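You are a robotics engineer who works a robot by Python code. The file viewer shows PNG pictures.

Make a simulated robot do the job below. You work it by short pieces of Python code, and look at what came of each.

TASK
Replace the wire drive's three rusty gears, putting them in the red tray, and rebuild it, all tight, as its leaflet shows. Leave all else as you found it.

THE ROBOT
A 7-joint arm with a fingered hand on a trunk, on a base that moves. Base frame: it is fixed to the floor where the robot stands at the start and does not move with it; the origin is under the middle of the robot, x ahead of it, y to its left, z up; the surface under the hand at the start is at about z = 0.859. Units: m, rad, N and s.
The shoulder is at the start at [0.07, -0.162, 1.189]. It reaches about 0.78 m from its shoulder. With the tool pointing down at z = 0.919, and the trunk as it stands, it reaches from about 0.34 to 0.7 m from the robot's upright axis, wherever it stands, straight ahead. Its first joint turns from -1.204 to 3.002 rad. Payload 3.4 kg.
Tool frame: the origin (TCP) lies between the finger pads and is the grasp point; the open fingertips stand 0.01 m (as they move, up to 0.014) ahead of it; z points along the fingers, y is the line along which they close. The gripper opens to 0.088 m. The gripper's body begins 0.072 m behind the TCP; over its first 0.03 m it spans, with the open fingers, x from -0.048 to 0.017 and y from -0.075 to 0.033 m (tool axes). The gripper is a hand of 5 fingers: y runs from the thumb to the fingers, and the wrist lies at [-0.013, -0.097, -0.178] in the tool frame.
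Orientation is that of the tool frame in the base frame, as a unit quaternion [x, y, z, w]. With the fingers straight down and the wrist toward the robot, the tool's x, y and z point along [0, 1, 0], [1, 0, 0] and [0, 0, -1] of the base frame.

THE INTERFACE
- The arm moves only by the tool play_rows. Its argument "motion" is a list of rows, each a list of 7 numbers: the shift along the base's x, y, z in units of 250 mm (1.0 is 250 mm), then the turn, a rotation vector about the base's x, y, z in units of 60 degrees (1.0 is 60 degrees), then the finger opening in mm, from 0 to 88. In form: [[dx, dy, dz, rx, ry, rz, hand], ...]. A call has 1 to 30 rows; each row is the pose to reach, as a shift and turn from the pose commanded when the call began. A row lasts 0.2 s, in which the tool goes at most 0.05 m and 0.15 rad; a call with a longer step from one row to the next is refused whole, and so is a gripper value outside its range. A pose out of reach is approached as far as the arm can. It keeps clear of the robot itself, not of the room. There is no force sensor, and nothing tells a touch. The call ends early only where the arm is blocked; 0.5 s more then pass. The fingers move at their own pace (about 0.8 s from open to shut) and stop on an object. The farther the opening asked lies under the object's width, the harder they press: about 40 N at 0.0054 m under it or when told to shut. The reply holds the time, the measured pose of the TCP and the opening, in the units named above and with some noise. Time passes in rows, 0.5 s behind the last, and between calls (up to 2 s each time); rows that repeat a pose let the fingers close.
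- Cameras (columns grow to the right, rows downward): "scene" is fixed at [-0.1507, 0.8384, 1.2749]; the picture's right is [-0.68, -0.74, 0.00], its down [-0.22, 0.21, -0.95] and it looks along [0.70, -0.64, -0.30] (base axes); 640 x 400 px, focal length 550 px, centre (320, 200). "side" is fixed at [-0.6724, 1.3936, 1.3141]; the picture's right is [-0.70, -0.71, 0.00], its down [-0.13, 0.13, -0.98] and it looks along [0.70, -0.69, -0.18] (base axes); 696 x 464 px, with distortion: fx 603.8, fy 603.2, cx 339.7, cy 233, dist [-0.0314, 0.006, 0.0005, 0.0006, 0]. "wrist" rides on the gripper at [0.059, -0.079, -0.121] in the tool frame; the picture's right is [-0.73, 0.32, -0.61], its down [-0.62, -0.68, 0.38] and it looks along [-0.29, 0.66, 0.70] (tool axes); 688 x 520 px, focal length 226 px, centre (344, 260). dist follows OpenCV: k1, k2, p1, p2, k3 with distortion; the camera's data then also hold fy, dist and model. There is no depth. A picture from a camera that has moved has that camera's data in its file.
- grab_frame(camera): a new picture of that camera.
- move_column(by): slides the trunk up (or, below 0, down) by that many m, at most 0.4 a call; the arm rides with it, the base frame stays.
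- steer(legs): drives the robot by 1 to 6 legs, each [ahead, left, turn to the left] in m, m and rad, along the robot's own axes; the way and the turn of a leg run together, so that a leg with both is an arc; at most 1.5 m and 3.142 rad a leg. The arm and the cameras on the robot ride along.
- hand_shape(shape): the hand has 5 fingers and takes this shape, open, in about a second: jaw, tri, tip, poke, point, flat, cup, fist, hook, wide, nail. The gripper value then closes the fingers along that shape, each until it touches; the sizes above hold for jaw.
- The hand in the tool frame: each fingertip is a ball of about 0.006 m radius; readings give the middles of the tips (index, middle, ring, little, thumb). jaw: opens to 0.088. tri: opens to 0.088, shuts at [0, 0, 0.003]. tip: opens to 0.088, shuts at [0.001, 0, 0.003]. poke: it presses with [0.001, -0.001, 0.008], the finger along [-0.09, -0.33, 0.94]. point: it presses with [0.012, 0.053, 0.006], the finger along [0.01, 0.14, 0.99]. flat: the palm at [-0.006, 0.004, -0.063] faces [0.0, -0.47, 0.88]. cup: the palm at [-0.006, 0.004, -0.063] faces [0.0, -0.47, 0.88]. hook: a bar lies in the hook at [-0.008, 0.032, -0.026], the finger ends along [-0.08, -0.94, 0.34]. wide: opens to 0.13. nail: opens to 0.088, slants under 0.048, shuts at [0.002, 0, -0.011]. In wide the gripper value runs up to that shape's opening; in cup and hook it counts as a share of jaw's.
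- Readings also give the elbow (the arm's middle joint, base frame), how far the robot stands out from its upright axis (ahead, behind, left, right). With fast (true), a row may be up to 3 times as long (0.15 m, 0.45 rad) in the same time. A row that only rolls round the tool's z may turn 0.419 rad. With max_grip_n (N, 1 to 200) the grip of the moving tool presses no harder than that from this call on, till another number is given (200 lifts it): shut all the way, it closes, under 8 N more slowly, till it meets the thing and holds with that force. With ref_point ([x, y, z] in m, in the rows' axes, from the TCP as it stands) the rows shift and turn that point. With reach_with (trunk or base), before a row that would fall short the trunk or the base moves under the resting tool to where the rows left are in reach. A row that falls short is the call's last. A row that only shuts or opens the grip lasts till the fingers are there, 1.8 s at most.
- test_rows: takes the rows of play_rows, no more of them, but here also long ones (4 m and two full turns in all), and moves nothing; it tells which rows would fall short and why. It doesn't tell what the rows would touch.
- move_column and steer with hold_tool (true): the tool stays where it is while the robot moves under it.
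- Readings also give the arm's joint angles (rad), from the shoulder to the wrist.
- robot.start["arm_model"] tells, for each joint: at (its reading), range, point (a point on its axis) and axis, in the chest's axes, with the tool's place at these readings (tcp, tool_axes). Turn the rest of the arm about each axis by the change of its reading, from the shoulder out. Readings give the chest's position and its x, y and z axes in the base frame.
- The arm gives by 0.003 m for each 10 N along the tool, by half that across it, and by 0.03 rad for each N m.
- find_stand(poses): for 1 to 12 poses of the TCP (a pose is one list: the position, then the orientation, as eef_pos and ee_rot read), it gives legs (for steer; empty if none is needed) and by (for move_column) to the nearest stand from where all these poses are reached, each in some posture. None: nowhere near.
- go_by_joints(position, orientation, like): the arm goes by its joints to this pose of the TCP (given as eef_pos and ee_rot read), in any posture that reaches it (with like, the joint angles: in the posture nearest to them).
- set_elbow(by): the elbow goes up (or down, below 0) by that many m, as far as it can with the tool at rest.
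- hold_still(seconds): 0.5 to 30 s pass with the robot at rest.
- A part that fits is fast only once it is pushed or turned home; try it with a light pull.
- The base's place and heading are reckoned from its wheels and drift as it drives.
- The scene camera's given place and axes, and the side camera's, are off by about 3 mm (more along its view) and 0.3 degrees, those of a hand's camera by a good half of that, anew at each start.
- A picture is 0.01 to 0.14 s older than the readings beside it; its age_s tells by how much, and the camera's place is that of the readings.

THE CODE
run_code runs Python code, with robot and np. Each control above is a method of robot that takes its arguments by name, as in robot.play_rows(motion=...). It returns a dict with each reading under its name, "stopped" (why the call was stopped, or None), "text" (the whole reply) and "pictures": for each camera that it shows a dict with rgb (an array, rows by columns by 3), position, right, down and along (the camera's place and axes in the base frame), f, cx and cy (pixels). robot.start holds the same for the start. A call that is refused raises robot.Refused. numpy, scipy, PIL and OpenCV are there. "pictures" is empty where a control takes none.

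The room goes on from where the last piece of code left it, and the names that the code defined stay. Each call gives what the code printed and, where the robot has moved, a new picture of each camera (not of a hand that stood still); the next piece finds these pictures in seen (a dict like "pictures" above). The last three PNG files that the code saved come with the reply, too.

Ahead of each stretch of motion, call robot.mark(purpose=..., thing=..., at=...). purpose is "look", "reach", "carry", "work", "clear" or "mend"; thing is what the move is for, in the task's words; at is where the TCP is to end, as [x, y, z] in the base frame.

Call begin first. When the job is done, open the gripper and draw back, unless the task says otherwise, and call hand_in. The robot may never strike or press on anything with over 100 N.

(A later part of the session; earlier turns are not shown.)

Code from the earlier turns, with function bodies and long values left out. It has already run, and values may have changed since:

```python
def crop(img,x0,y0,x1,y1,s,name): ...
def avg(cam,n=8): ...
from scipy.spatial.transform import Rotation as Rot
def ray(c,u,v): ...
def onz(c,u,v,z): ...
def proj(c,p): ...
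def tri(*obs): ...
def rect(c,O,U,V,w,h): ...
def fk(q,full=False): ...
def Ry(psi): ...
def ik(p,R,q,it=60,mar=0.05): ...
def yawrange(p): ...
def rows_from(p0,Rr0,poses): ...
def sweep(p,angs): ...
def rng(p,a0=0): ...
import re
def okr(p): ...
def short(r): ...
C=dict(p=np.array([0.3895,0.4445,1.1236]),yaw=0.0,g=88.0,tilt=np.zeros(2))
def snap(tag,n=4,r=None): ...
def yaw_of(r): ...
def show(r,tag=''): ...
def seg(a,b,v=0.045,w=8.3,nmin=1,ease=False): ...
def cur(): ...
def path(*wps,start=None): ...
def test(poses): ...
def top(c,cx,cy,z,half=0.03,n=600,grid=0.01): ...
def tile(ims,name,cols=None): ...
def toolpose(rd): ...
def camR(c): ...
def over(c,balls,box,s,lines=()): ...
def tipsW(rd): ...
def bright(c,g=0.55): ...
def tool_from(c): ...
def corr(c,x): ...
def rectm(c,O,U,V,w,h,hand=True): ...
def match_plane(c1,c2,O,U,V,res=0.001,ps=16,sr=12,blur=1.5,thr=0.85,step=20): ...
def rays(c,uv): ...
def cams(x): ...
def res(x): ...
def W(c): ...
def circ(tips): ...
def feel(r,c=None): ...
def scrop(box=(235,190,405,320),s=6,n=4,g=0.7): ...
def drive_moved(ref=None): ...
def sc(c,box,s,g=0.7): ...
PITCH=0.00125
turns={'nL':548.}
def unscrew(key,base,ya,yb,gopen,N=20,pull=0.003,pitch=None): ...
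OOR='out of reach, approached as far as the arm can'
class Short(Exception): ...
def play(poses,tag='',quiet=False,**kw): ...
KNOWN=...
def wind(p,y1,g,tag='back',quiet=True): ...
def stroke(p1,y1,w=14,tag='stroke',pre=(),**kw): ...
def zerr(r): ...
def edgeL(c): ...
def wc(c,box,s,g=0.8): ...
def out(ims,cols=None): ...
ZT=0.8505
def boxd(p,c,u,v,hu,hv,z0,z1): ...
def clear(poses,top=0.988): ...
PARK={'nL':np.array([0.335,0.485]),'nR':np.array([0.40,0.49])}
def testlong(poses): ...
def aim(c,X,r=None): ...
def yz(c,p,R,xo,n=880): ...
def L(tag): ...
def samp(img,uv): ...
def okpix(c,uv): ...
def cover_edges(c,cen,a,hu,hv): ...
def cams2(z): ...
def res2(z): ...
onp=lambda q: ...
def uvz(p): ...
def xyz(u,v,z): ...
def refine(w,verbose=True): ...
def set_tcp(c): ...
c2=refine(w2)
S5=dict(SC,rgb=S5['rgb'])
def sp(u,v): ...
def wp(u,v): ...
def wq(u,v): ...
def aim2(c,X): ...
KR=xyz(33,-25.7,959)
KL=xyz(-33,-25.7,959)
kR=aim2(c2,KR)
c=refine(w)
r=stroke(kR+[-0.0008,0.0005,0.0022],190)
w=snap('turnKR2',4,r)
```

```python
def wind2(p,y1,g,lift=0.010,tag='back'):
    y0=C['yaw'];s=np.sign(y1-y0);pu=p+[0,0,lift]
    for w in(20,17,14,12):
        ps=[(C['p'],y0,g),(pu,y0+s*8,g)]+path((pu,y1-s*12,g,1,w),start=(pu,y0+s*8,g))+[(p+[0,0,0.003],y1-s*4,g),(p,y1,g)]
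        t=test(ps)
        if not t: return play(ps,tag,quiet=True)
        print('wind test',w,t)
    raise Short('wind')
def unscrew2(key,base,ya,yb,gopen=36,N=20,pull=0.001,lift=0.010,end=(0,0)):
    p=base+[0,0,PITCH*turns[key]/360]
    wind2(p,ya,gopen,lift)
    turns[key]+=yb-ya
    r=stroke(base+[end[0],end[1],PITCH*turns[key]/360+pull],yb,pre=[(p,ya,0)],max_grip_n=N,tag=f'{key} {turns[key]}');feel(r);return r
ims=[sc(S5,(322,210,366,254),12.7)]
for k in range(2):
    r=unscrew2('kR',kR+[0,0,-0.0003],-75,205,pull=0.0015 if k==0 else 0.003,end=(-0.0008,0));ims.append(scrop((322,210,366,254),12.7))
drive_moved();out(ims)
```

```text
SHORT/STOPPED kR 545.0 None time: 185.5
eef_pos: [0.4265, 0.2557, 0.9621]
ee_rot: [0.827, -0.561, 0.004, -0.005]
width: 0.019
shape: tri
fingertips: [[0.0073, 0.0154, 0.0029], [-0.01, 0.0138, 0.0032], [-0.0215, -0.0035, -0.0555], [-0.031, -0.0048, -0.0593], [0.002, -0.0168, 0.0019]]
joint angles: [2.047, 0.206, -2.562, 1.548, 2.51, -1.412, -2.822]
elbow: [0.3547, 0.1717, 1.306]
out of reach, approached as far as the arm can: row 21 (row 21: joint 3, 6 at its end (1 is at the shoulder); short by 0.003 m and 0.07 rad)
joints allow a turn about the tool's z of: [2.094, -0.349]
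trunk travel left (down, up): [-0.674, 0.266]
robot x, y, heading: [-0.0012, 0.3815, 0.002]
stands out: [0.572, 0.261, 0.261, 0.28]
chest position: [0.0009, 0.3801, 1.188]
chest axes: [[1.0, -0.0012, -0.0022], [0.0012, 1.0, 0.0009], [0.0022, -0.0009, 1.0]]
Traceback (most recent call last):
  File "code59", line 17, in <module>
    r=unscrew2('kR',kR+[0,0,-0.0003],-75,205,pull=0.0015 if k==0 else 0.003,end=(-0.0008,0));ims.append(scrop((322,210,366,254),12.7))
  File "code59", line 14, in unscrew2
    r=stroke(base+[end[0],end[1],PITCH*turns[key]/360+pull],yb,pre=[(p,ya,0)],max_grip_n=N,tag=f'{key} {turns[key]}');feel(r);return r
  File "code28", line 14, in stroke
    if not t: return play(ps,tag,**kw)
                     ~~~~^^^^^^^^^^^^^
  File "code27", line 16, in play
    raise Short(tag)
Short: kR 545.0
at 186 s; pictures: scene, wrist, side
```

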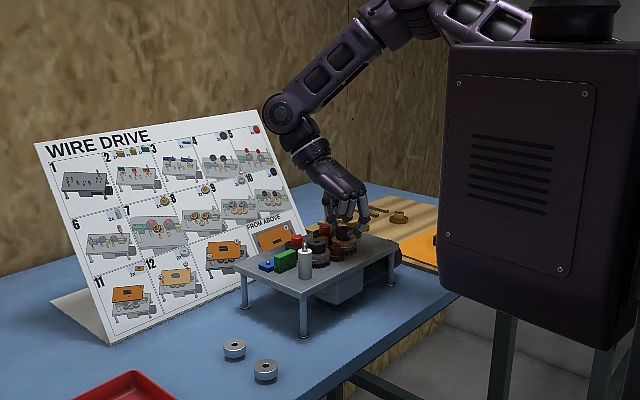

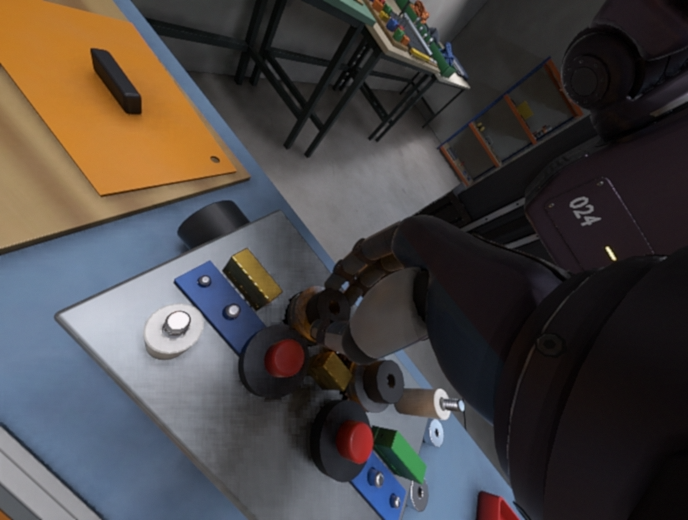

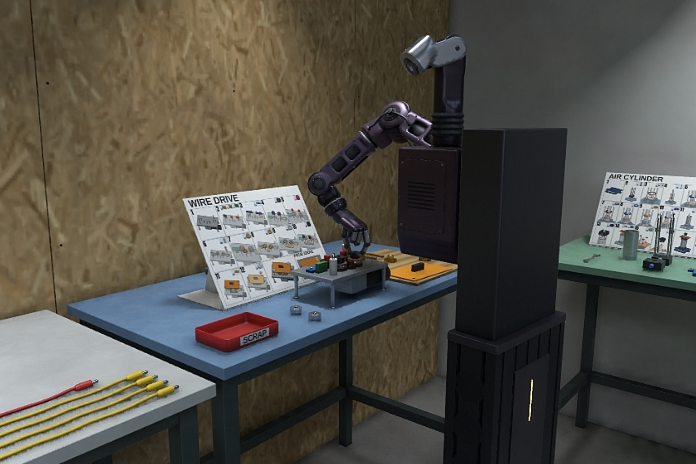

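```python
print(C['p'],C['yaw'],yaw_of(C['last']))
turns['kR']=542.
C['fix']=np.zeros(3)
def mkrows(ch):
    rows=[];Fx=Rot.from_rotvec(C['fix'])
    for k,(p,y,g) in enumerate(ch):
        d=np.radians(y-C['yaw']);q=np.array([0,0,np.sin(d/2),np.cos(d/2)])
        if np.any(C['fix']) and not(k==0 and abs(d)<1e-9 and np.allclose(p,C['p']) and len(ch)>1):
            f=Fx.as_quat();q=np.r_[q[3]*f[:3]+f[3]*q[:3]+np.cross(q[:3],f[:3]),q[3]*f[3]-q[:3]@f[:3]]
            n=np.linalg.norm(q[:3]);rv=q[:3]/n*2*np.arctan2(n,q[3])
        else: rv=np.array([0,0,d])
        rows.append([*map(float,(np.array(p)-C['p'])/0.25),*map(float,rv/np.radians(60)),float(g)])
    return rows
def test(poses):
    idx=np.unique(np.linspace(0,len(poses)-1,min(30,len(poses))).round().astype(int))
    return robot.test_rows(motion=mkrows([poses[i] for i in idx])).get('would fall short')
def play(poses,tag='',quiet=False,**kw):
    r=None
    for i in range(0,len(poses),30):
        ch=poses[i:i+30]
        r=robot.play_rows(motion=mkrows(ch),**kw);C['last']=r;C['fix']=np.zeros(3)
        if r['stopped'] or OOR in r:
            print('SHORT/STOPPED',tag,r['stopped'],r['text'])
            m=re.match(r'row (\d+)',r.get(OOR,''));k=int(m.group(1))-1 if m else len(ch)-1
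            C['yaw']=float(ch[k][1]);C['g']=float(ch[k][2]);C['yaw']=float(yaw_of(r)[0]);C['p']=np.array(r['eef_pos'])
            raise Short(tag)
        C['p']=np.array(ch[-1][0],float);C['yaw']=float(ch[-1][1]);C['g']=float(ch[-1][2])
        extra=[k for k in r if k not in KNOWN]
        if extra: print('   note:',{k:r[k] for k in extra})
    if not quiet: show(r,tag)
    return r
def level(zdir):
    """zdir: the tool's z as it is; the next call turns it to straight down"""
    C['fix']=np.cross(zdir,[0,0,-1.])
Rt=tool_from(avg('wrist',1))[1];zr=toolpose(C['last'])[1][:,2];print(Rt[:,2],zr)
level((Rt[:,2]+zr)/2*0.9)
p=kR+[0,0,PITCH*turns['kR']/360-0.0003]
r=wind2(p,-75,36);show(r,'back');w=snap('backKR',4,r);c=refine(w);print(c['Rt'][:,2])
out([top(c,KR[0],KR[1],0.9605+0.0019),scrop((322,210,366,254),12.7)])
```

```text
[0.4265 0.2557 0.9621] 201.6979234955381 (np.float64(201.6979234955381), array([-0.7014, -0.217 ]))
[ 0.0147  0.0058 -0.9999] [ 0.0122  0.0038 -0.9999]
wind test 20 row 2 (row 2: joint 3, 6 at its end (1 is at the shoulder); short by 0.008 m and 0.087 rad; another posture of the arm reaches the last pose; with reach_with the robot looks for a place from which the rows are in reach)
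wind test 17 row 2 (row 2: joint 3, 6 at its end (1 is at the shoulder); short by 0.008 m and 0.087 rad; another posture of the arm reaches the last pose; with reach_with the robot looks for a place from which the rows are in reach)
wind test 14 row 2 (row 2: joint 3, 6 at its end (1 is at the shoulder); short by 0.008 m and 0.087 rad; another posture of the arm reaches the last pose; with reach_with the robot looks for a place from which the rows are in reach)
wind test 12 row 2 (row 2: joint 3, 6 at its end (1 is at the shoulder); short by 0.008 m and 0.087 rad; another posture of the arm reaches the last pose; with reach_with the robot looks for a place from which the rows are in reach)
Traceback (most recent call last):
  File "code60", line 39, in <module>
    r=wind2(p,-75,36);show(r,'back');w=snap('backKR',4,r);c=refine(w);print(c['Rt'][:,2])
  File "code59", line 9, in wind2
    raise Short('wind')
Short: wind
at 186 s; pictures: scene, wrist, side
```

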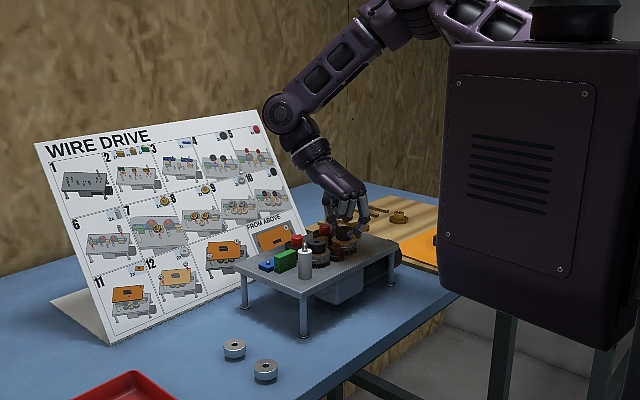

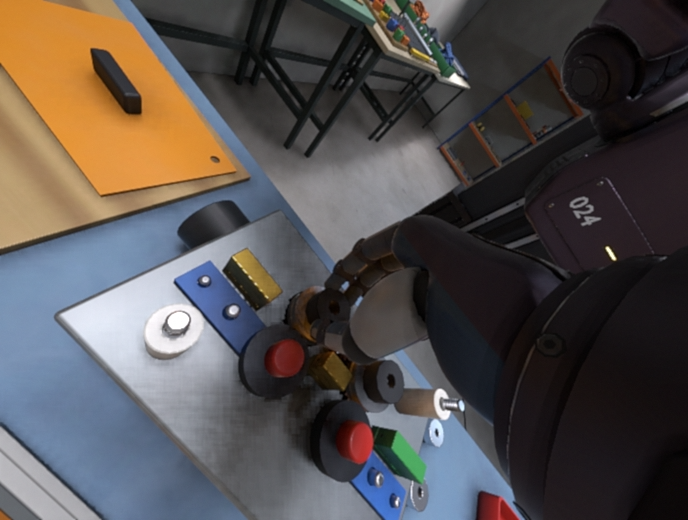

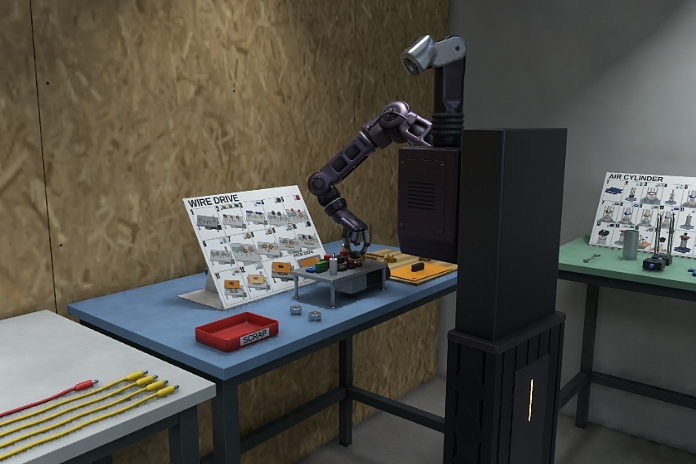

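```python
def wind2(p,y1,g,lift=0.010,tag='back',k0=None):
    y0=C['yaw'];s=np.sign(y1-y0);pu=p+[0,0,lift]
    k0=k0 if k0 is not None else max(0,int(np.ceil((y0-178)/8)))
    for w in(20,17,14,12):
        ps=[(C['p'],y0,g)]+[(p,y0+s*8*(k+1),g) for k in range(k0)]+[(p+[0,0,lift*0.5],y0+s*8*(k0+1),g),(pu,y0+s*8*(k0+2),g)]
        ps+=path((pu,y1-s*12,g,1,w),start=ps[-1])+[(p+[0,0,0.003],y1-s*4,g),(p,y1,g)]
        t=test(ps)
        if not t: return play(ps,tag,quiet=True)
        print('wind test',w,t)
    raise Short('wind')
r=wind2(p,-75,36);show(r,'back');w=snap('backKR',4,r);c=refine(w);print(c['Rt'][:,2])
out([top(c,KR[0],KR[1],0.9605+0.0019),scrop((322,210,366,254),12.7)])
```

```text
back t=190.7 pos=[0.4262 0.2546 0.9606] err(mm)=[-2.4  0.2 -1.2] yaw=-75.3/-75.0 tilt=[-0.17 -0.48] w=36.1 stop=None
    tips [[7.2, 23.1, 3.8], [-7.6, 24.1, 4.0], [-0.6, -25.4, 2.8]] q [2.128, 0.215, -2.445, 2.058, 1.628, -1.328, 2.897] trunk 0.266
   refine 41 [-0.5  0.5  0.4] [-0.1 -0.1 -1.8] tcp [0.4258 0.2539 0.9611] cmd err [-2.9 -0.5 -0.7]
[ 0.0012  0.0081 -1.    ]
at 191 s; pictures: scene, wrist, side, o22.png
```

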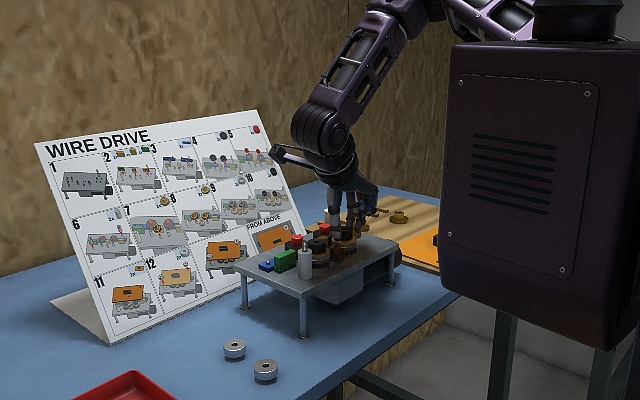

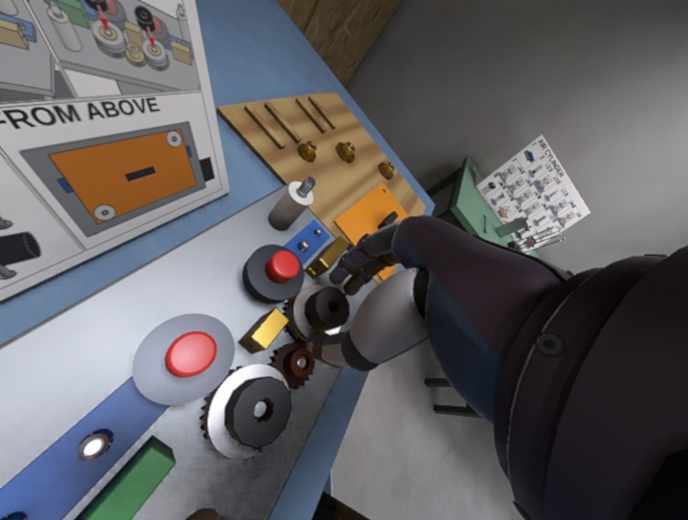

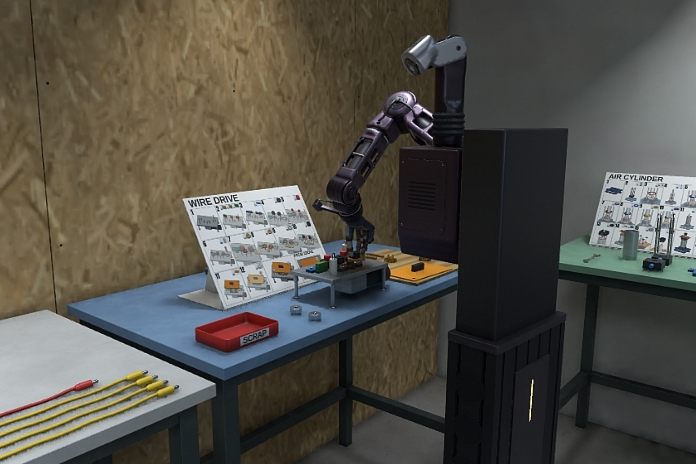

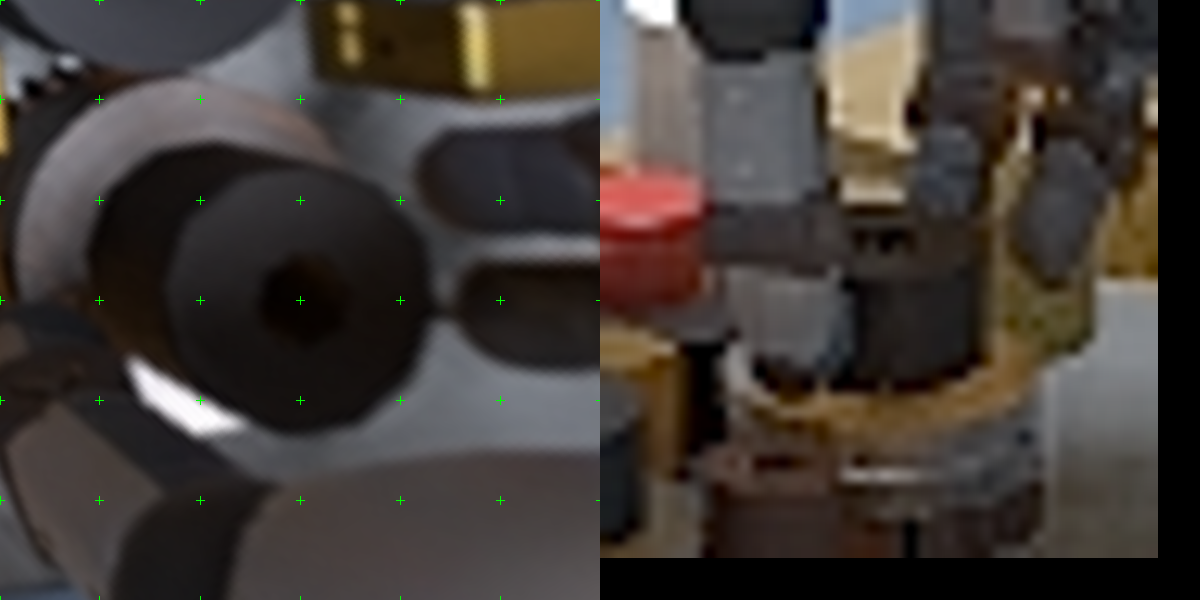

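```python
def sync(c,k=1.0):
    """take the measured TCP as the commanded one"""
    C['p']=C['p']+k*(c['tcp']-C['p'])
C['p']=C['p']+np.array([-0.0024,-0.0002,-0.0009])
kR=KR+[0,0,0.0006]
p=kR+[0,0,PITCH*turns['kR']/360];turns['kR']+=255
r=stroke(kR+[0,0,PITCH*turns['kR']/360+0.001],180,pre=[(p,-75,36),(p,-75,0)],max_grip_n=20);feel(r)
ims=[scrop((322,210,366,254),12.7)]
for k in range(2):
    r=unscrew2('kR',kR,-75,180,pull=0.001 if k==0 else 0.003);ims.append(scrop((322,210,366,254),12.7))
drive_moved();out(ims)
```

```text
stroke t=196.1 pos=[0.4268 0.2559 0.9641] err(mm)=[-0.7  0.5  0.7] yaw=179.5/180.0 tilt=[-0.   -0.32] w=17.0 stop=None
    tips [[5.9, 15.8, 3.0], [-8.6, 13.4, 4.4], [0.5, -16.0, 1.9]] q [2.009, 0.305, -2.527, 1.489, 2.63, -1.407, -2.58] trunk 0.266
   felt centre tool(mm) [1.02 0.27] dia 20.6 world [0.4265 0.2549 0.961 ]
kR 1052.0 t=205.6 pos=[0.4271 0.2567 0.9644] err(mm)=[-0.4  1.3  0.1] yaw=179.7/180.0 tilt=[ 0.16 -0.49] w=16.6 stop=None
    tips [[8.7, 14.3, 2.8], [-7.0, 15.0, 3.0], [1.9, -16.2, 2.3]] q [2.005, 0.304, -2.527, 1.482, 2.635, -1.41, -2.587] trunk 0.266
   felt centre tool(mm) [0.21 0.19] dia 20.9 world [0.4269 0.2565 0.9617]
kR 1307.0 t=216.0 pos=[0.4286 0.2562 0.9696] err(mm)=[1.1 0.8 2.5] yaw=179.7/180.0 tilt=[-0.16  0.  ] w=16.0 stop=None
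    tips [[6.0, 14.7, 4.3], [-8.2, 13.2, 3.2], [0.3, -16.9, 2.9]] q [2.035, 0.29, -2.55, 1.491, 2.655, -1.408, -2.594] trunk 0.266
   felt centre tool(mm) [ 0.44 -0.61] dia 20.6 world [0.4292 0.2558 0.9661]
   drive shift px [(0.01, 0.04, 0.96), (0.13, -0.12, 0.88), (0.03, 0.04, 0.64), (-0.09, 0.18, 0.84)]
at 216 s; pictures: scene, wrist, side, o23.png
```

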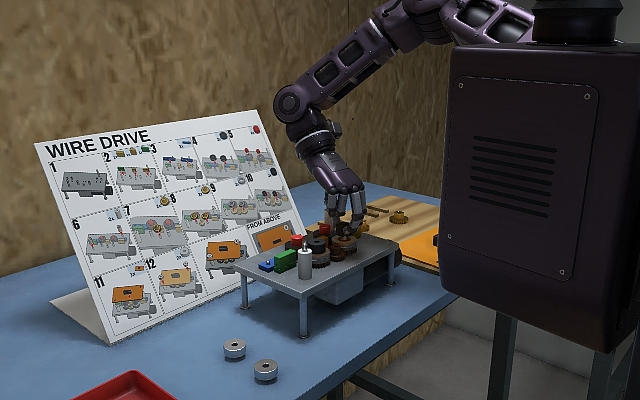

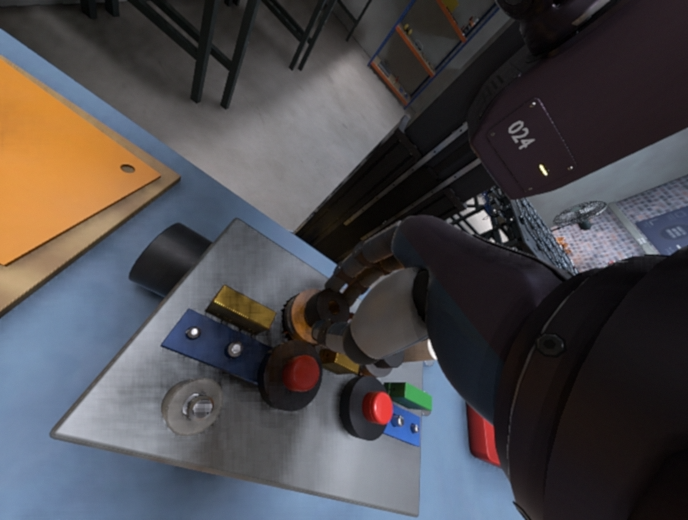

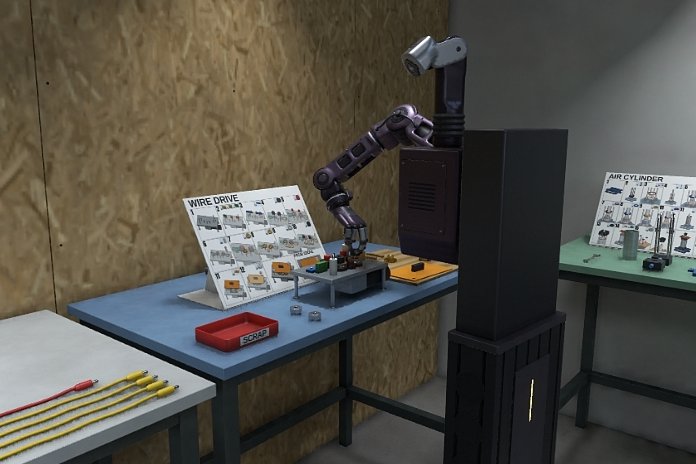

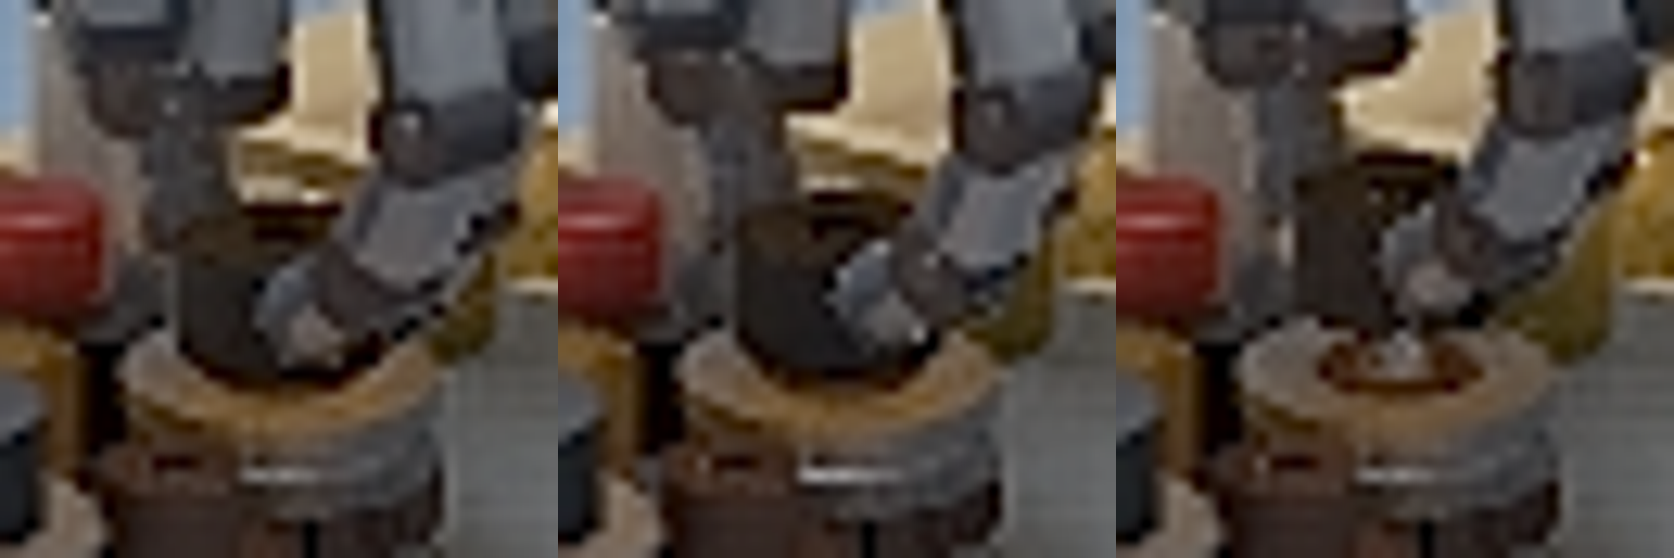

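```python
PARK['kR']=np.array([0.40,0.555]);PARK['kL']=np.array([0.335,0.553])
def first_ok(cands):
    for i,ps in enumerate(cands):
        t=test(ps)
        if not t: print('path',i,len(ps),clear(ps[6:],0.982));return ps
        print('path',i,t[:110])
    raise Short('no path')
pk=np.r_[PARK['kR'],ZT+0.0135];p0=C['p'].copy()
robot.mark(purpose="carry",thing="right black knob",at=list(pk))
cands=[path((p0+[0,0,0.003],180,0),(p0+[0,0,0.012],164,0),(p0+[0.002,0.005,0.04],140,0),(m1,100,0),(m2,45,0),(pk+[0.01,-0.02,0.12],30,0),(pk+[0,0,0.012],25,0),(pk+[0,0,0.004],25,0))
  for m1,m2 in [([0.44,0.33,1.02],[0.43,0.45,1.02]),([0.45,0.31,1.02],[0.45,0.42,1.02])]]
ps=first_ok(cands)
r=play(ps,'carry');w=snap('parkKR',4,r);c=refine(w)
out([over(c,[],(260,240,400,380),5),scrop((150,310,290,400),5)])
```

```text
path 0 25 {'drive': 0.045, 'tray': 0.04, 'leaf': 0.084}
carry t=221.6 pos=[0.399  0.5545 0.868 ] err(mm)=[-1.  -0.5  0. ] yaw=24.8/25.0 tilt=[ 0.19 -0.12] w=15.7 stop=None
    tips [[6.0, 14.7, 4.3], [-8.9, 12.4, 4.3], [-1.4, -17.1, 2.2]] q [1.454, -0.058, -1.957, 1.798, 0.679, -1.248, 1.712] trunk 0.266
   refine 38 [ 0.1  0.4 -0.5] [ 0.  -0.9 -1.3] tcp [0.4001 0.5545 0.868 ] cmd err [ 0.1 -0.5  0. ]
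at 222 s; pictures: scene, wrist, side, o24.png
```

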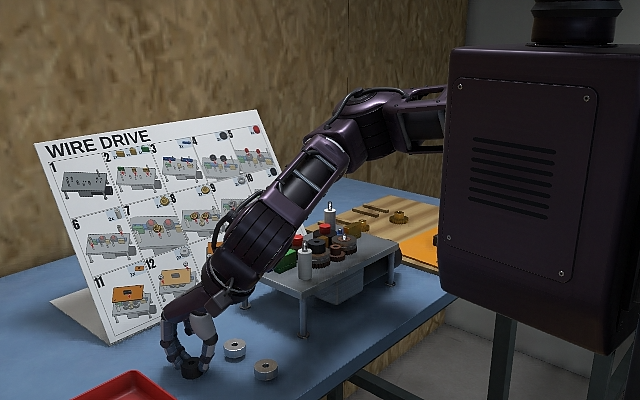

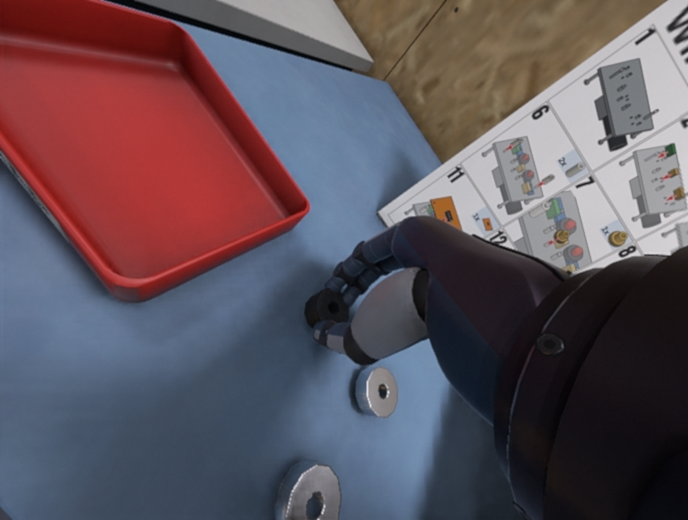

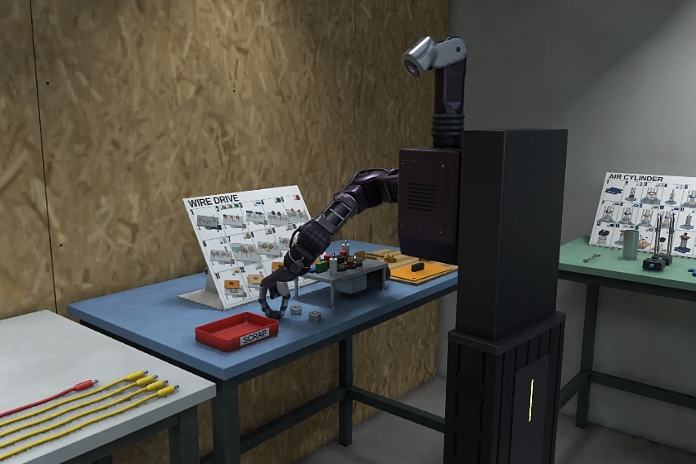

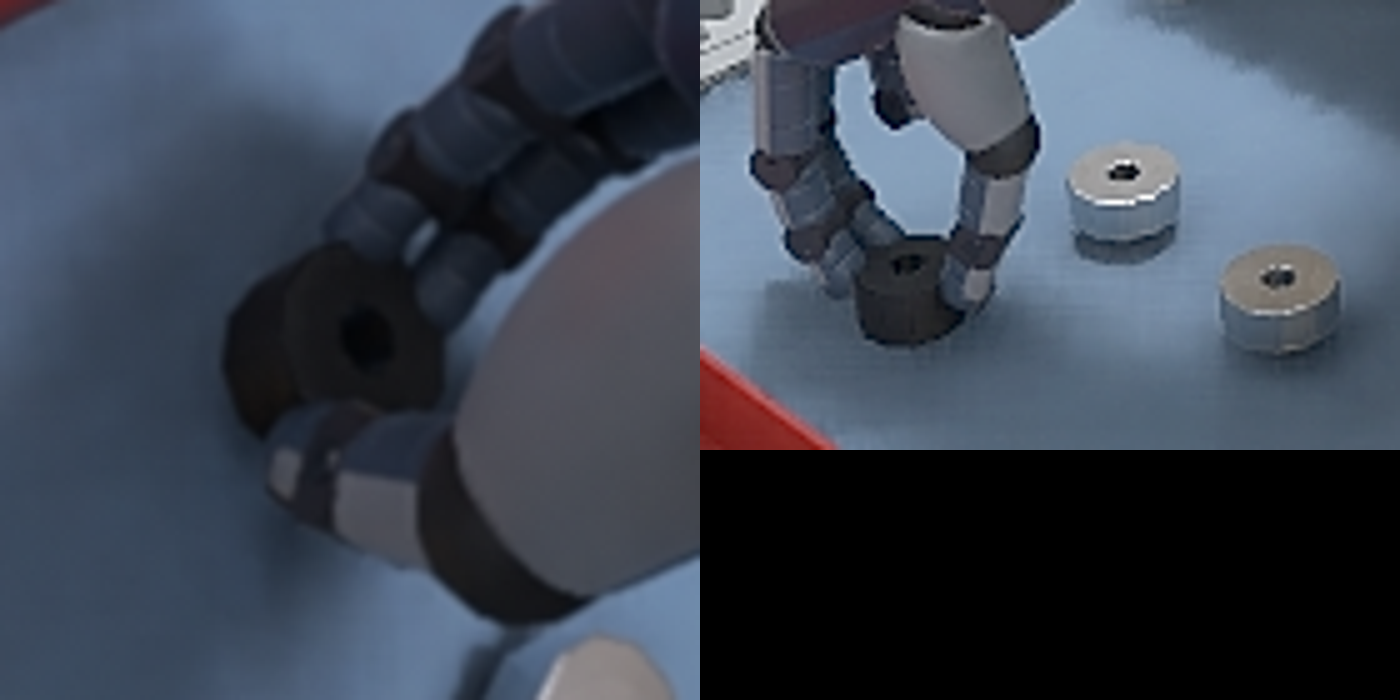

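```python
p=pk+[0,0,0.0005]
r=play(path((p,25,0,0.002)),'set')
robot.mark(purpose="clear",thing="right black knob",at=list(p+[0,0,0.06]))
r=play([(p,25,40)]+path((p+[0,0,0.055],20,40,0.03),start=(p,25,40)),'up');w=snap('parkedKR',4,r);c=refine(w);CKR=c
robot.mark(purpose="reach",thing="left black knob",at=list(KL))
ps=first_ok([path(([0.40,0.50,1.0],0,38),([0.415,0.39,1.03],-35,36),(KL+[0,0,0.045],-60,36),(KL+[0,0,0.025],-70,36))])
r=play(ps,'above knobL');w2=snap('aboveKL',8,r);c2=refine(w2)
out([top(c,0.40,0.555,0.8645),top(c2,KL[0],KL[1],0.9605),top(c2,KR[0],KR[1],0.9465)])
```

```text
set t=222.3 pos=[0.3993 0.5564 0.8654] err(mm)=[-0.7  1.4  0.9] yaw=24.8/25.0 tilt=[ 0.19 -0.12] w=15.7 stop=None
    tips [[6.0, 14.7, 4.3], [-8.9, 12.4, 4.3], [-1.4, -17.1, 2.2]] q [1.391, -0.044, -1.913, 1.787, 0.642, -1.281, 1.66] trunk 0.266
up t=224.0 pos=[0.3993 0.557  0.9181] err(mm)=[-0.7  2.  -1.4] yaw=19.8/20.0 tilt=[ 0.31 -0.36] w=40.7 stop=None
    tips [[8.4, 26.5, 3.0], [-8.3, 25.9, 3.2], [0.3, -27.2, 2.9]] q [1.492, -0.054, -1.812, 1.848, 0.775, -1.408, 1.705] trunk 0.266
   refine 31 [ 0.6 -0.  -0.1] [ 0.1 -0.6  0.2] tcp [0.3997 0.5574 0.9185] cmd err [-0.3  2.4 -1. ]
path 0 14 {'drive': 0.019, 'tray': 0.243, 'leaf': 0.174}
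above knobL t=227.2 pos=[0.4229 0.3209 0.9828] err(mm)=[ 2.  -0.1 -1.2] yaw=-70.1/-70.0 tilt=[-0.28 -0.4 ] w=35.9 stop=None
    tips [[7.8, 24.8, 2.5], [-6.7, 22.8, 2.7], [-0.1, -25.4, 3.1]] q [2.18, 0.04, -2.349, 1.99, 1.763, -1.337, 2.857] trunk 0.266
   refine 147 [-0.3 -0.9  0. ] [ 0.   0.5 -0. ] tcp [0.4219 0.3209 0.9831] cmd err [ 1.  -0.1 -0.9]
at 227 s; pictures: scene, wrist, side, o25.png
```

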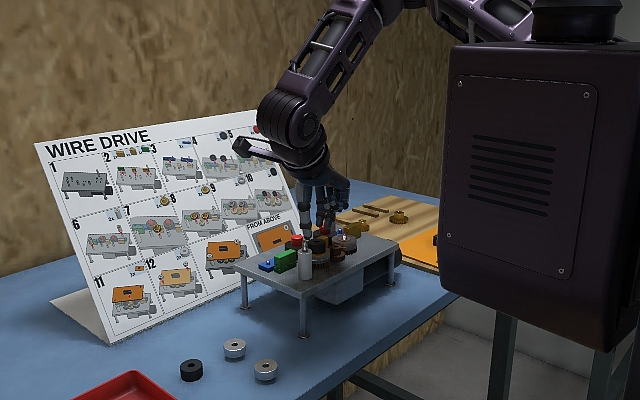

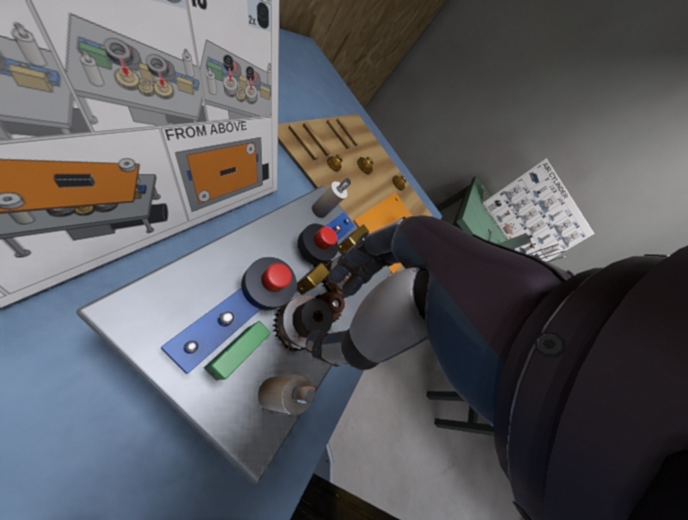

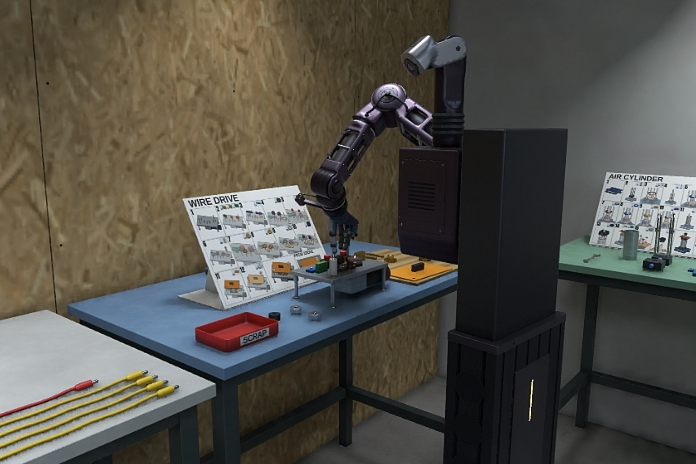

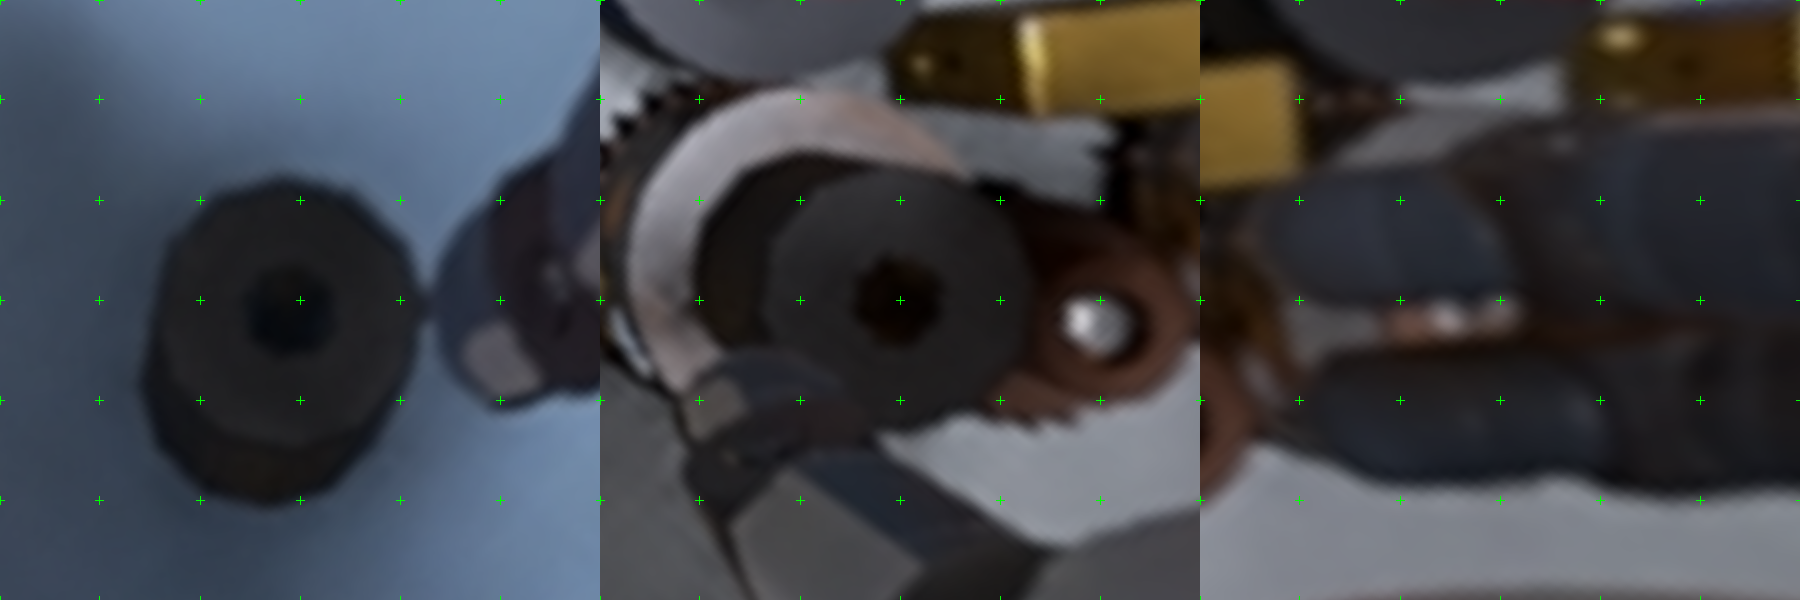

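```python
PARK['kR']=np.array([0.399,0.556])
kL=aim2(c2,KL+[0,0,0.0005]);print(kL)
robot.mark(purpose="work",thing="unscrew left black knob",at=list(KL))
pre=path((kL+[0,0,0.008],-72,36),(kL,-72,36,0.008))+[(kL,-72,0)]
r=stroke(KL+[0,0,0.002],117,pre=pre,max_grip_n=22);feel(r);w=snap('turnKL1',4,r);drive_moved()
out([over(W(w),[],(260,220,420,380),4.4),scrop((280,200,350,270),10)])
```

```text
[0.4199 0.3212 0.9604]
stroke t=231.9 pos=[0.4229 0.3216 0.9615] err(mm)=[2.  0.6 0.5] yaw=116.3/117.0 tilt=[ 0.16 -0.2 ] w=18.1 stop=None
    tips [[9.5, 16.1, 2.8], [-6.3, 14.7, 3.7], [1.1, -15.7, 1.7]] q [1.656, 0.707, -1.864, 1.752, 2.224, -1.035, -1.248] trunk 0.266
   felt centre tool(mm) [2.89 0.84] dia 21.3 world [0.4199 0.3211 0.9588]
   drive shift px [(0.01, 0.04, 0.95), (0.13, -0.12, 0.88), (0.04, 0.04, 0.65), (-0.09, 0.19, 0.86)]
at 232 s; pictures: scene, wrist, side, o26.png
```

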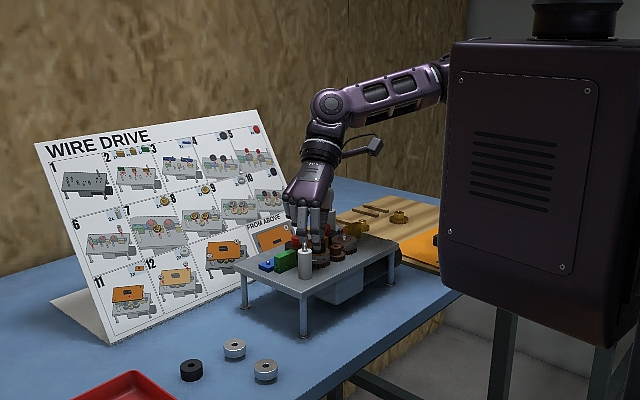

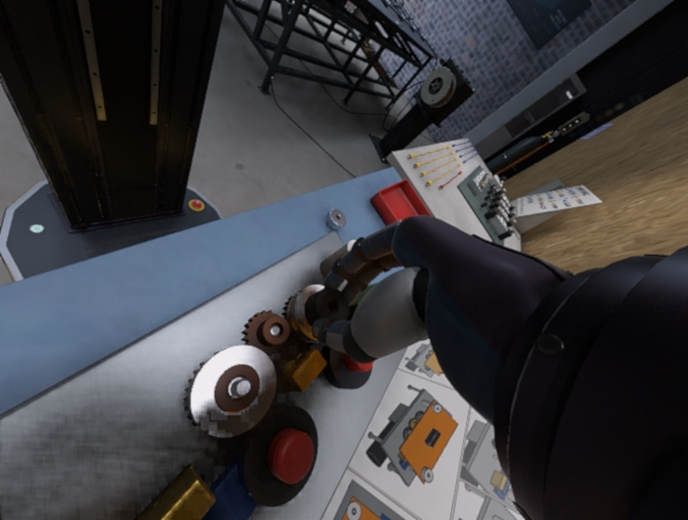

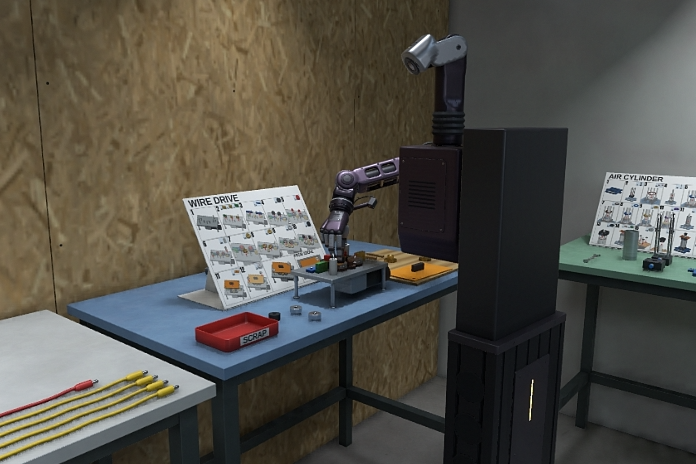

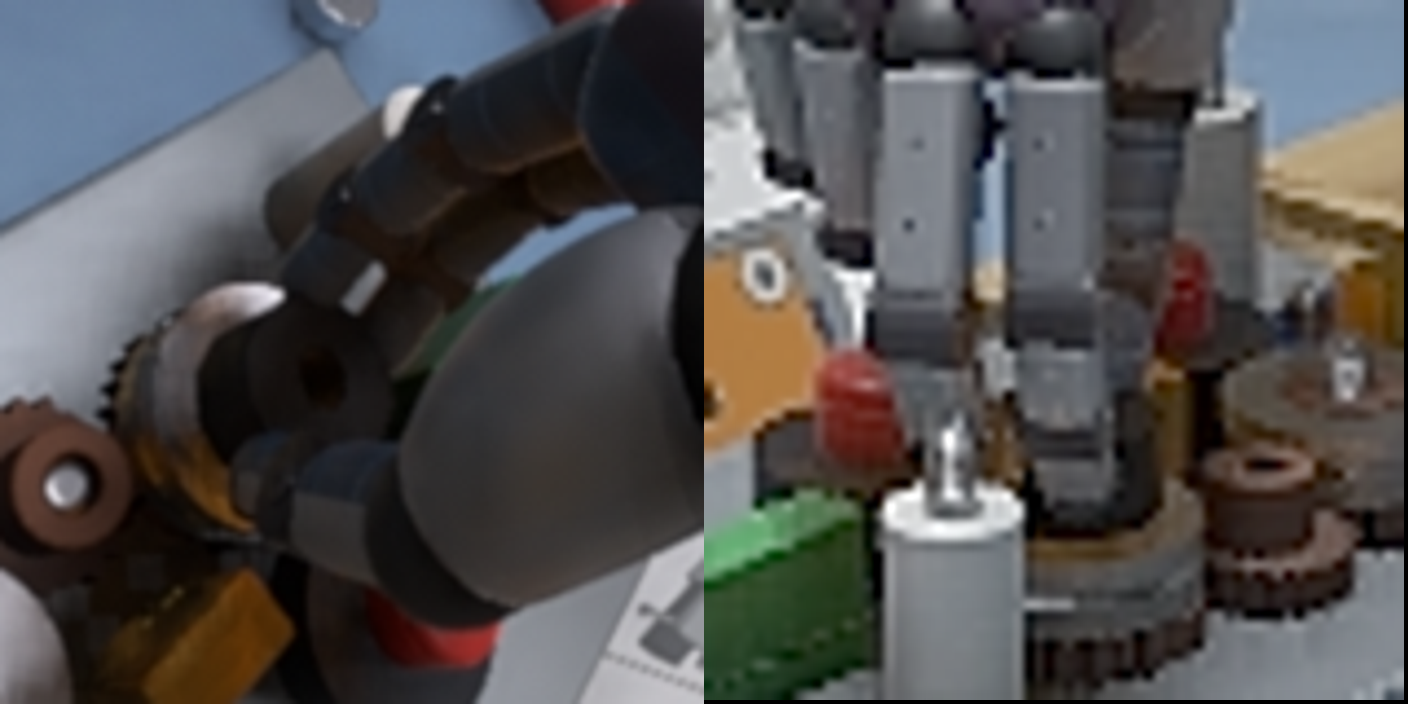

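```python
r=stroke(KL+[-0.0007,0,0.0023],185);feel(r);turns['kL']=257.
BOXL=(295,222,339,266);ims=[]
for k in range(4):
    r=unscrew2('kL',kL,-72,185,gopen=34,lift=0.014,pull=0.0005 if k<3 else 0.002,end=(0.0003,-0.0002))
    if k>0: ims.append(scrop(BOXL,12.7))
drive_moved();out(ims)
```

```text
stroke t=233.3 pos=[0.423  0.3237 0.9615] err(mm)=[2.8 2.7 0.2] yaw=184.6/185.0 tilt=[-0.08 -0.08] w=18.0 stop=None
    tips [[7.9, 16.1, 3.2], [-6.3, 14.7, 3.7], [1.1, -15.7, 1.7]] q [1.967, 0.159, -2.433, 1.449, 2.648, -1.41, -2.517] trunk 0.266
   felt centre tool(mm) [2.25 0.68] dia 20.8 world [0.4225 0.3214 0.9586]
kL 514.0 t=243.2 pos=[0.4219 0.321  0.9616] err(mm)=[ 1.7  0.  -1.1] yaw=184.9/185.0 tilt=[-0.15 -0.17] w=18.6 stop=None
    tips [[8.3, 13.9, 2.8], [-9.4, 16.7, 3.6], [-1.0, -16.2, 1.7]] q [1.97, 0.164, -2.431, 1.454, 2.641, -1.414, -2.52] trunk 0.266
   felt centre tool(mm) [-2.84  0.85] dia 22.3 world [0.4208 0.3238 0.9589]
kL 771.0 t=253.6 pos=[0.4202 0.3237 0.9628] err(mm)=[-0.   2.7 -0.8] yaw=184.8/185.0 tilt=[ 0.25 -0.07] w=18.4 stop=None
    tips [[6.9, 14.5, 3.3], [-7.3, 13.6, 3.1], [0.9, -17.3, 2.1]] q [1.974, 0.157, -2.431, 1.454, 2.649, -1.412, -2.519] trunk 0.266
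   felt centre tool(mm) [ 0.74 -0.8 ] dia 21.0 world [0.4211 0.323  0.96  ]
kL 1028.0 t=263.8 pos=[0.4203 0.3213 0.9654] err(mm)=[0.1 0.3 0.9] yaw=184.6/185.0 tilt=[-0.16 -0.01] w=17.7 stop=None
    tips [[7.1, 15.4, 2.8], [-6.5, 15.4, 2.5], [1.6, -15.9, 1.8]] q [1.986, 0.157, -2.442, 1.461, 2.656, -1.407, -2.524] trunk 0.266
   felt centre tool(mm) [0.3  0.46] dia 20.8 world [0.4199 0.321  0.963 ]
kL 1285.0 t=274.3 pos=[0.4206 0.3223 0.9666] err(mm)=[ 0.4  1.3 -0.3] yaw=184.9/185.0 tilt=[-0.08  0.08] w=18.9 stop=None
    tips [[7.5, 14.6, 3.2], [-7.4, 14.9, 2.6], [2.6, -15.5, 2.3]] q [1.991, 0.15, -2.447, 1.456, 2.667, -1.414, -2.531] trunk 0.266
   felt centre tool(mm) [-0.24  0.41] dia 20.3 world [0.4202 0.3225 0.9639]
   drive shift px [(-0.01, 0.06, 0.97), (0.13, -0.12, 0.88), (0.03, 0.04, 0.65), (-0.09, 0.17, 0.87)]
at 274 s; pictures: scene, wrist, side, o27.png
```

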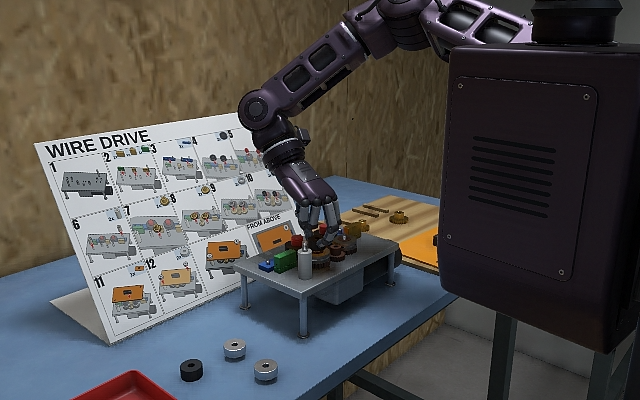

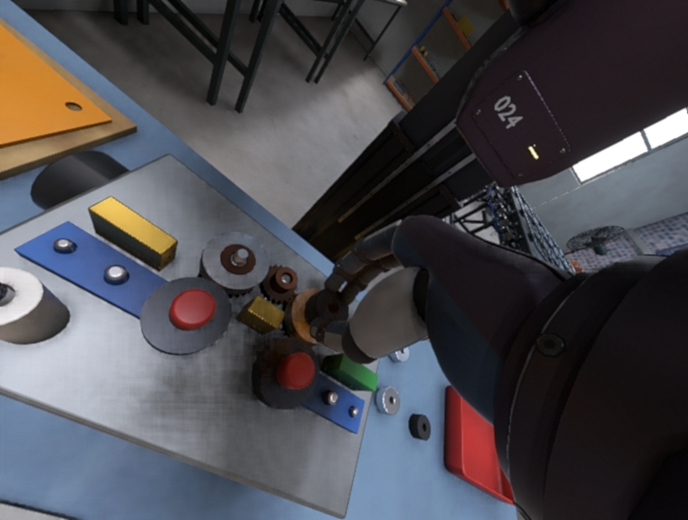

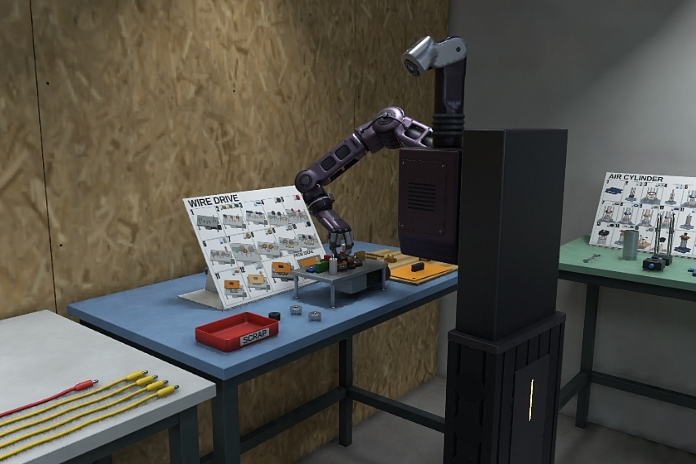

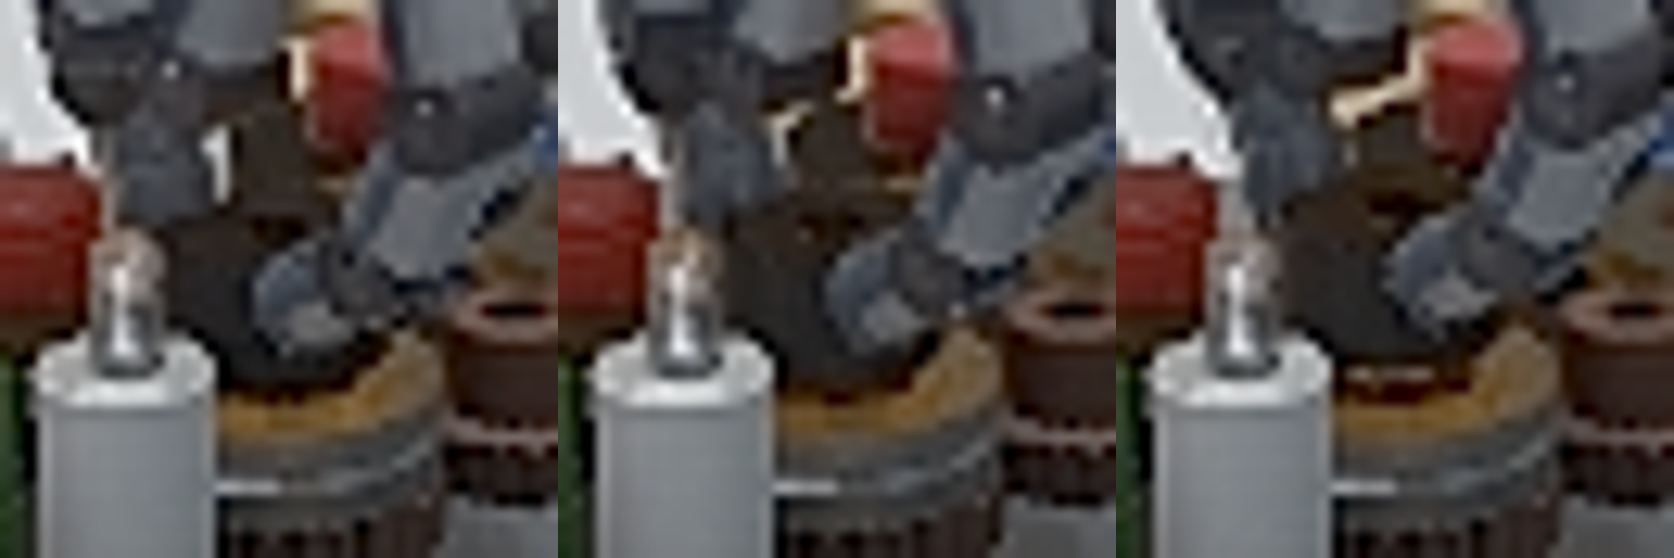

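```python
pk=np.r_[PARK['kL'],ZT+0.0138]
robot.mark(purpose="carry",thing="left black knob",at=list(pk))
p0=C['p'].copy();ps=path((p0+[0,0,0.006],185,0,0.003));print(test(ps))
r=play(ps,'lift');out([ims[-1],scrop(BOXL,12.7)])
p0=C['p'].copy()
cands=[path((p0+[0,0,0.008],177,0),(p0+[0.002,0.0,0.04],150,0),(m1,100,0),(m2,45,0),(pk+[0.03,-0.02,0.12],35,0),(pk+[0,0,0.012],30,0),(pk+[0,0,0.004],30,0))
  for m1,m2 in [([0.43,0.37,1.02],[0.42,0.46,1.02]),([0.44,0.35,1.02],[0.44,0.43,1.02])]]
ps=first_ok(cands)
```

```text
None
lift t=275.0 pos=[0.4222 0.3223 0.9721] err(mm)=[ 2.   1.3 -0.8] yaw=184.9/185.0 tilt=[-0.09  0.24] w=20.1 stop=None
    tips [[8.2, 16.3, 3.3], [-7.4, 14.9, 2.6], [2.6, -15.5, 2.3]] q [2.014, 0.136, -2.475, 1.456, 2.697, -1.41, -2.548] trunk 0.266
path 0 row 17 (row 17: joint 3 at its end (1 is at the shoulder); short by 0.005 m and 0.052 rad; another posture of 
path 1 26 {'drive': 0.05, 'tray': 0.034, 'leaf': 0.142}
at 275 s; pictures: scene, wrist, side, o28.png
```

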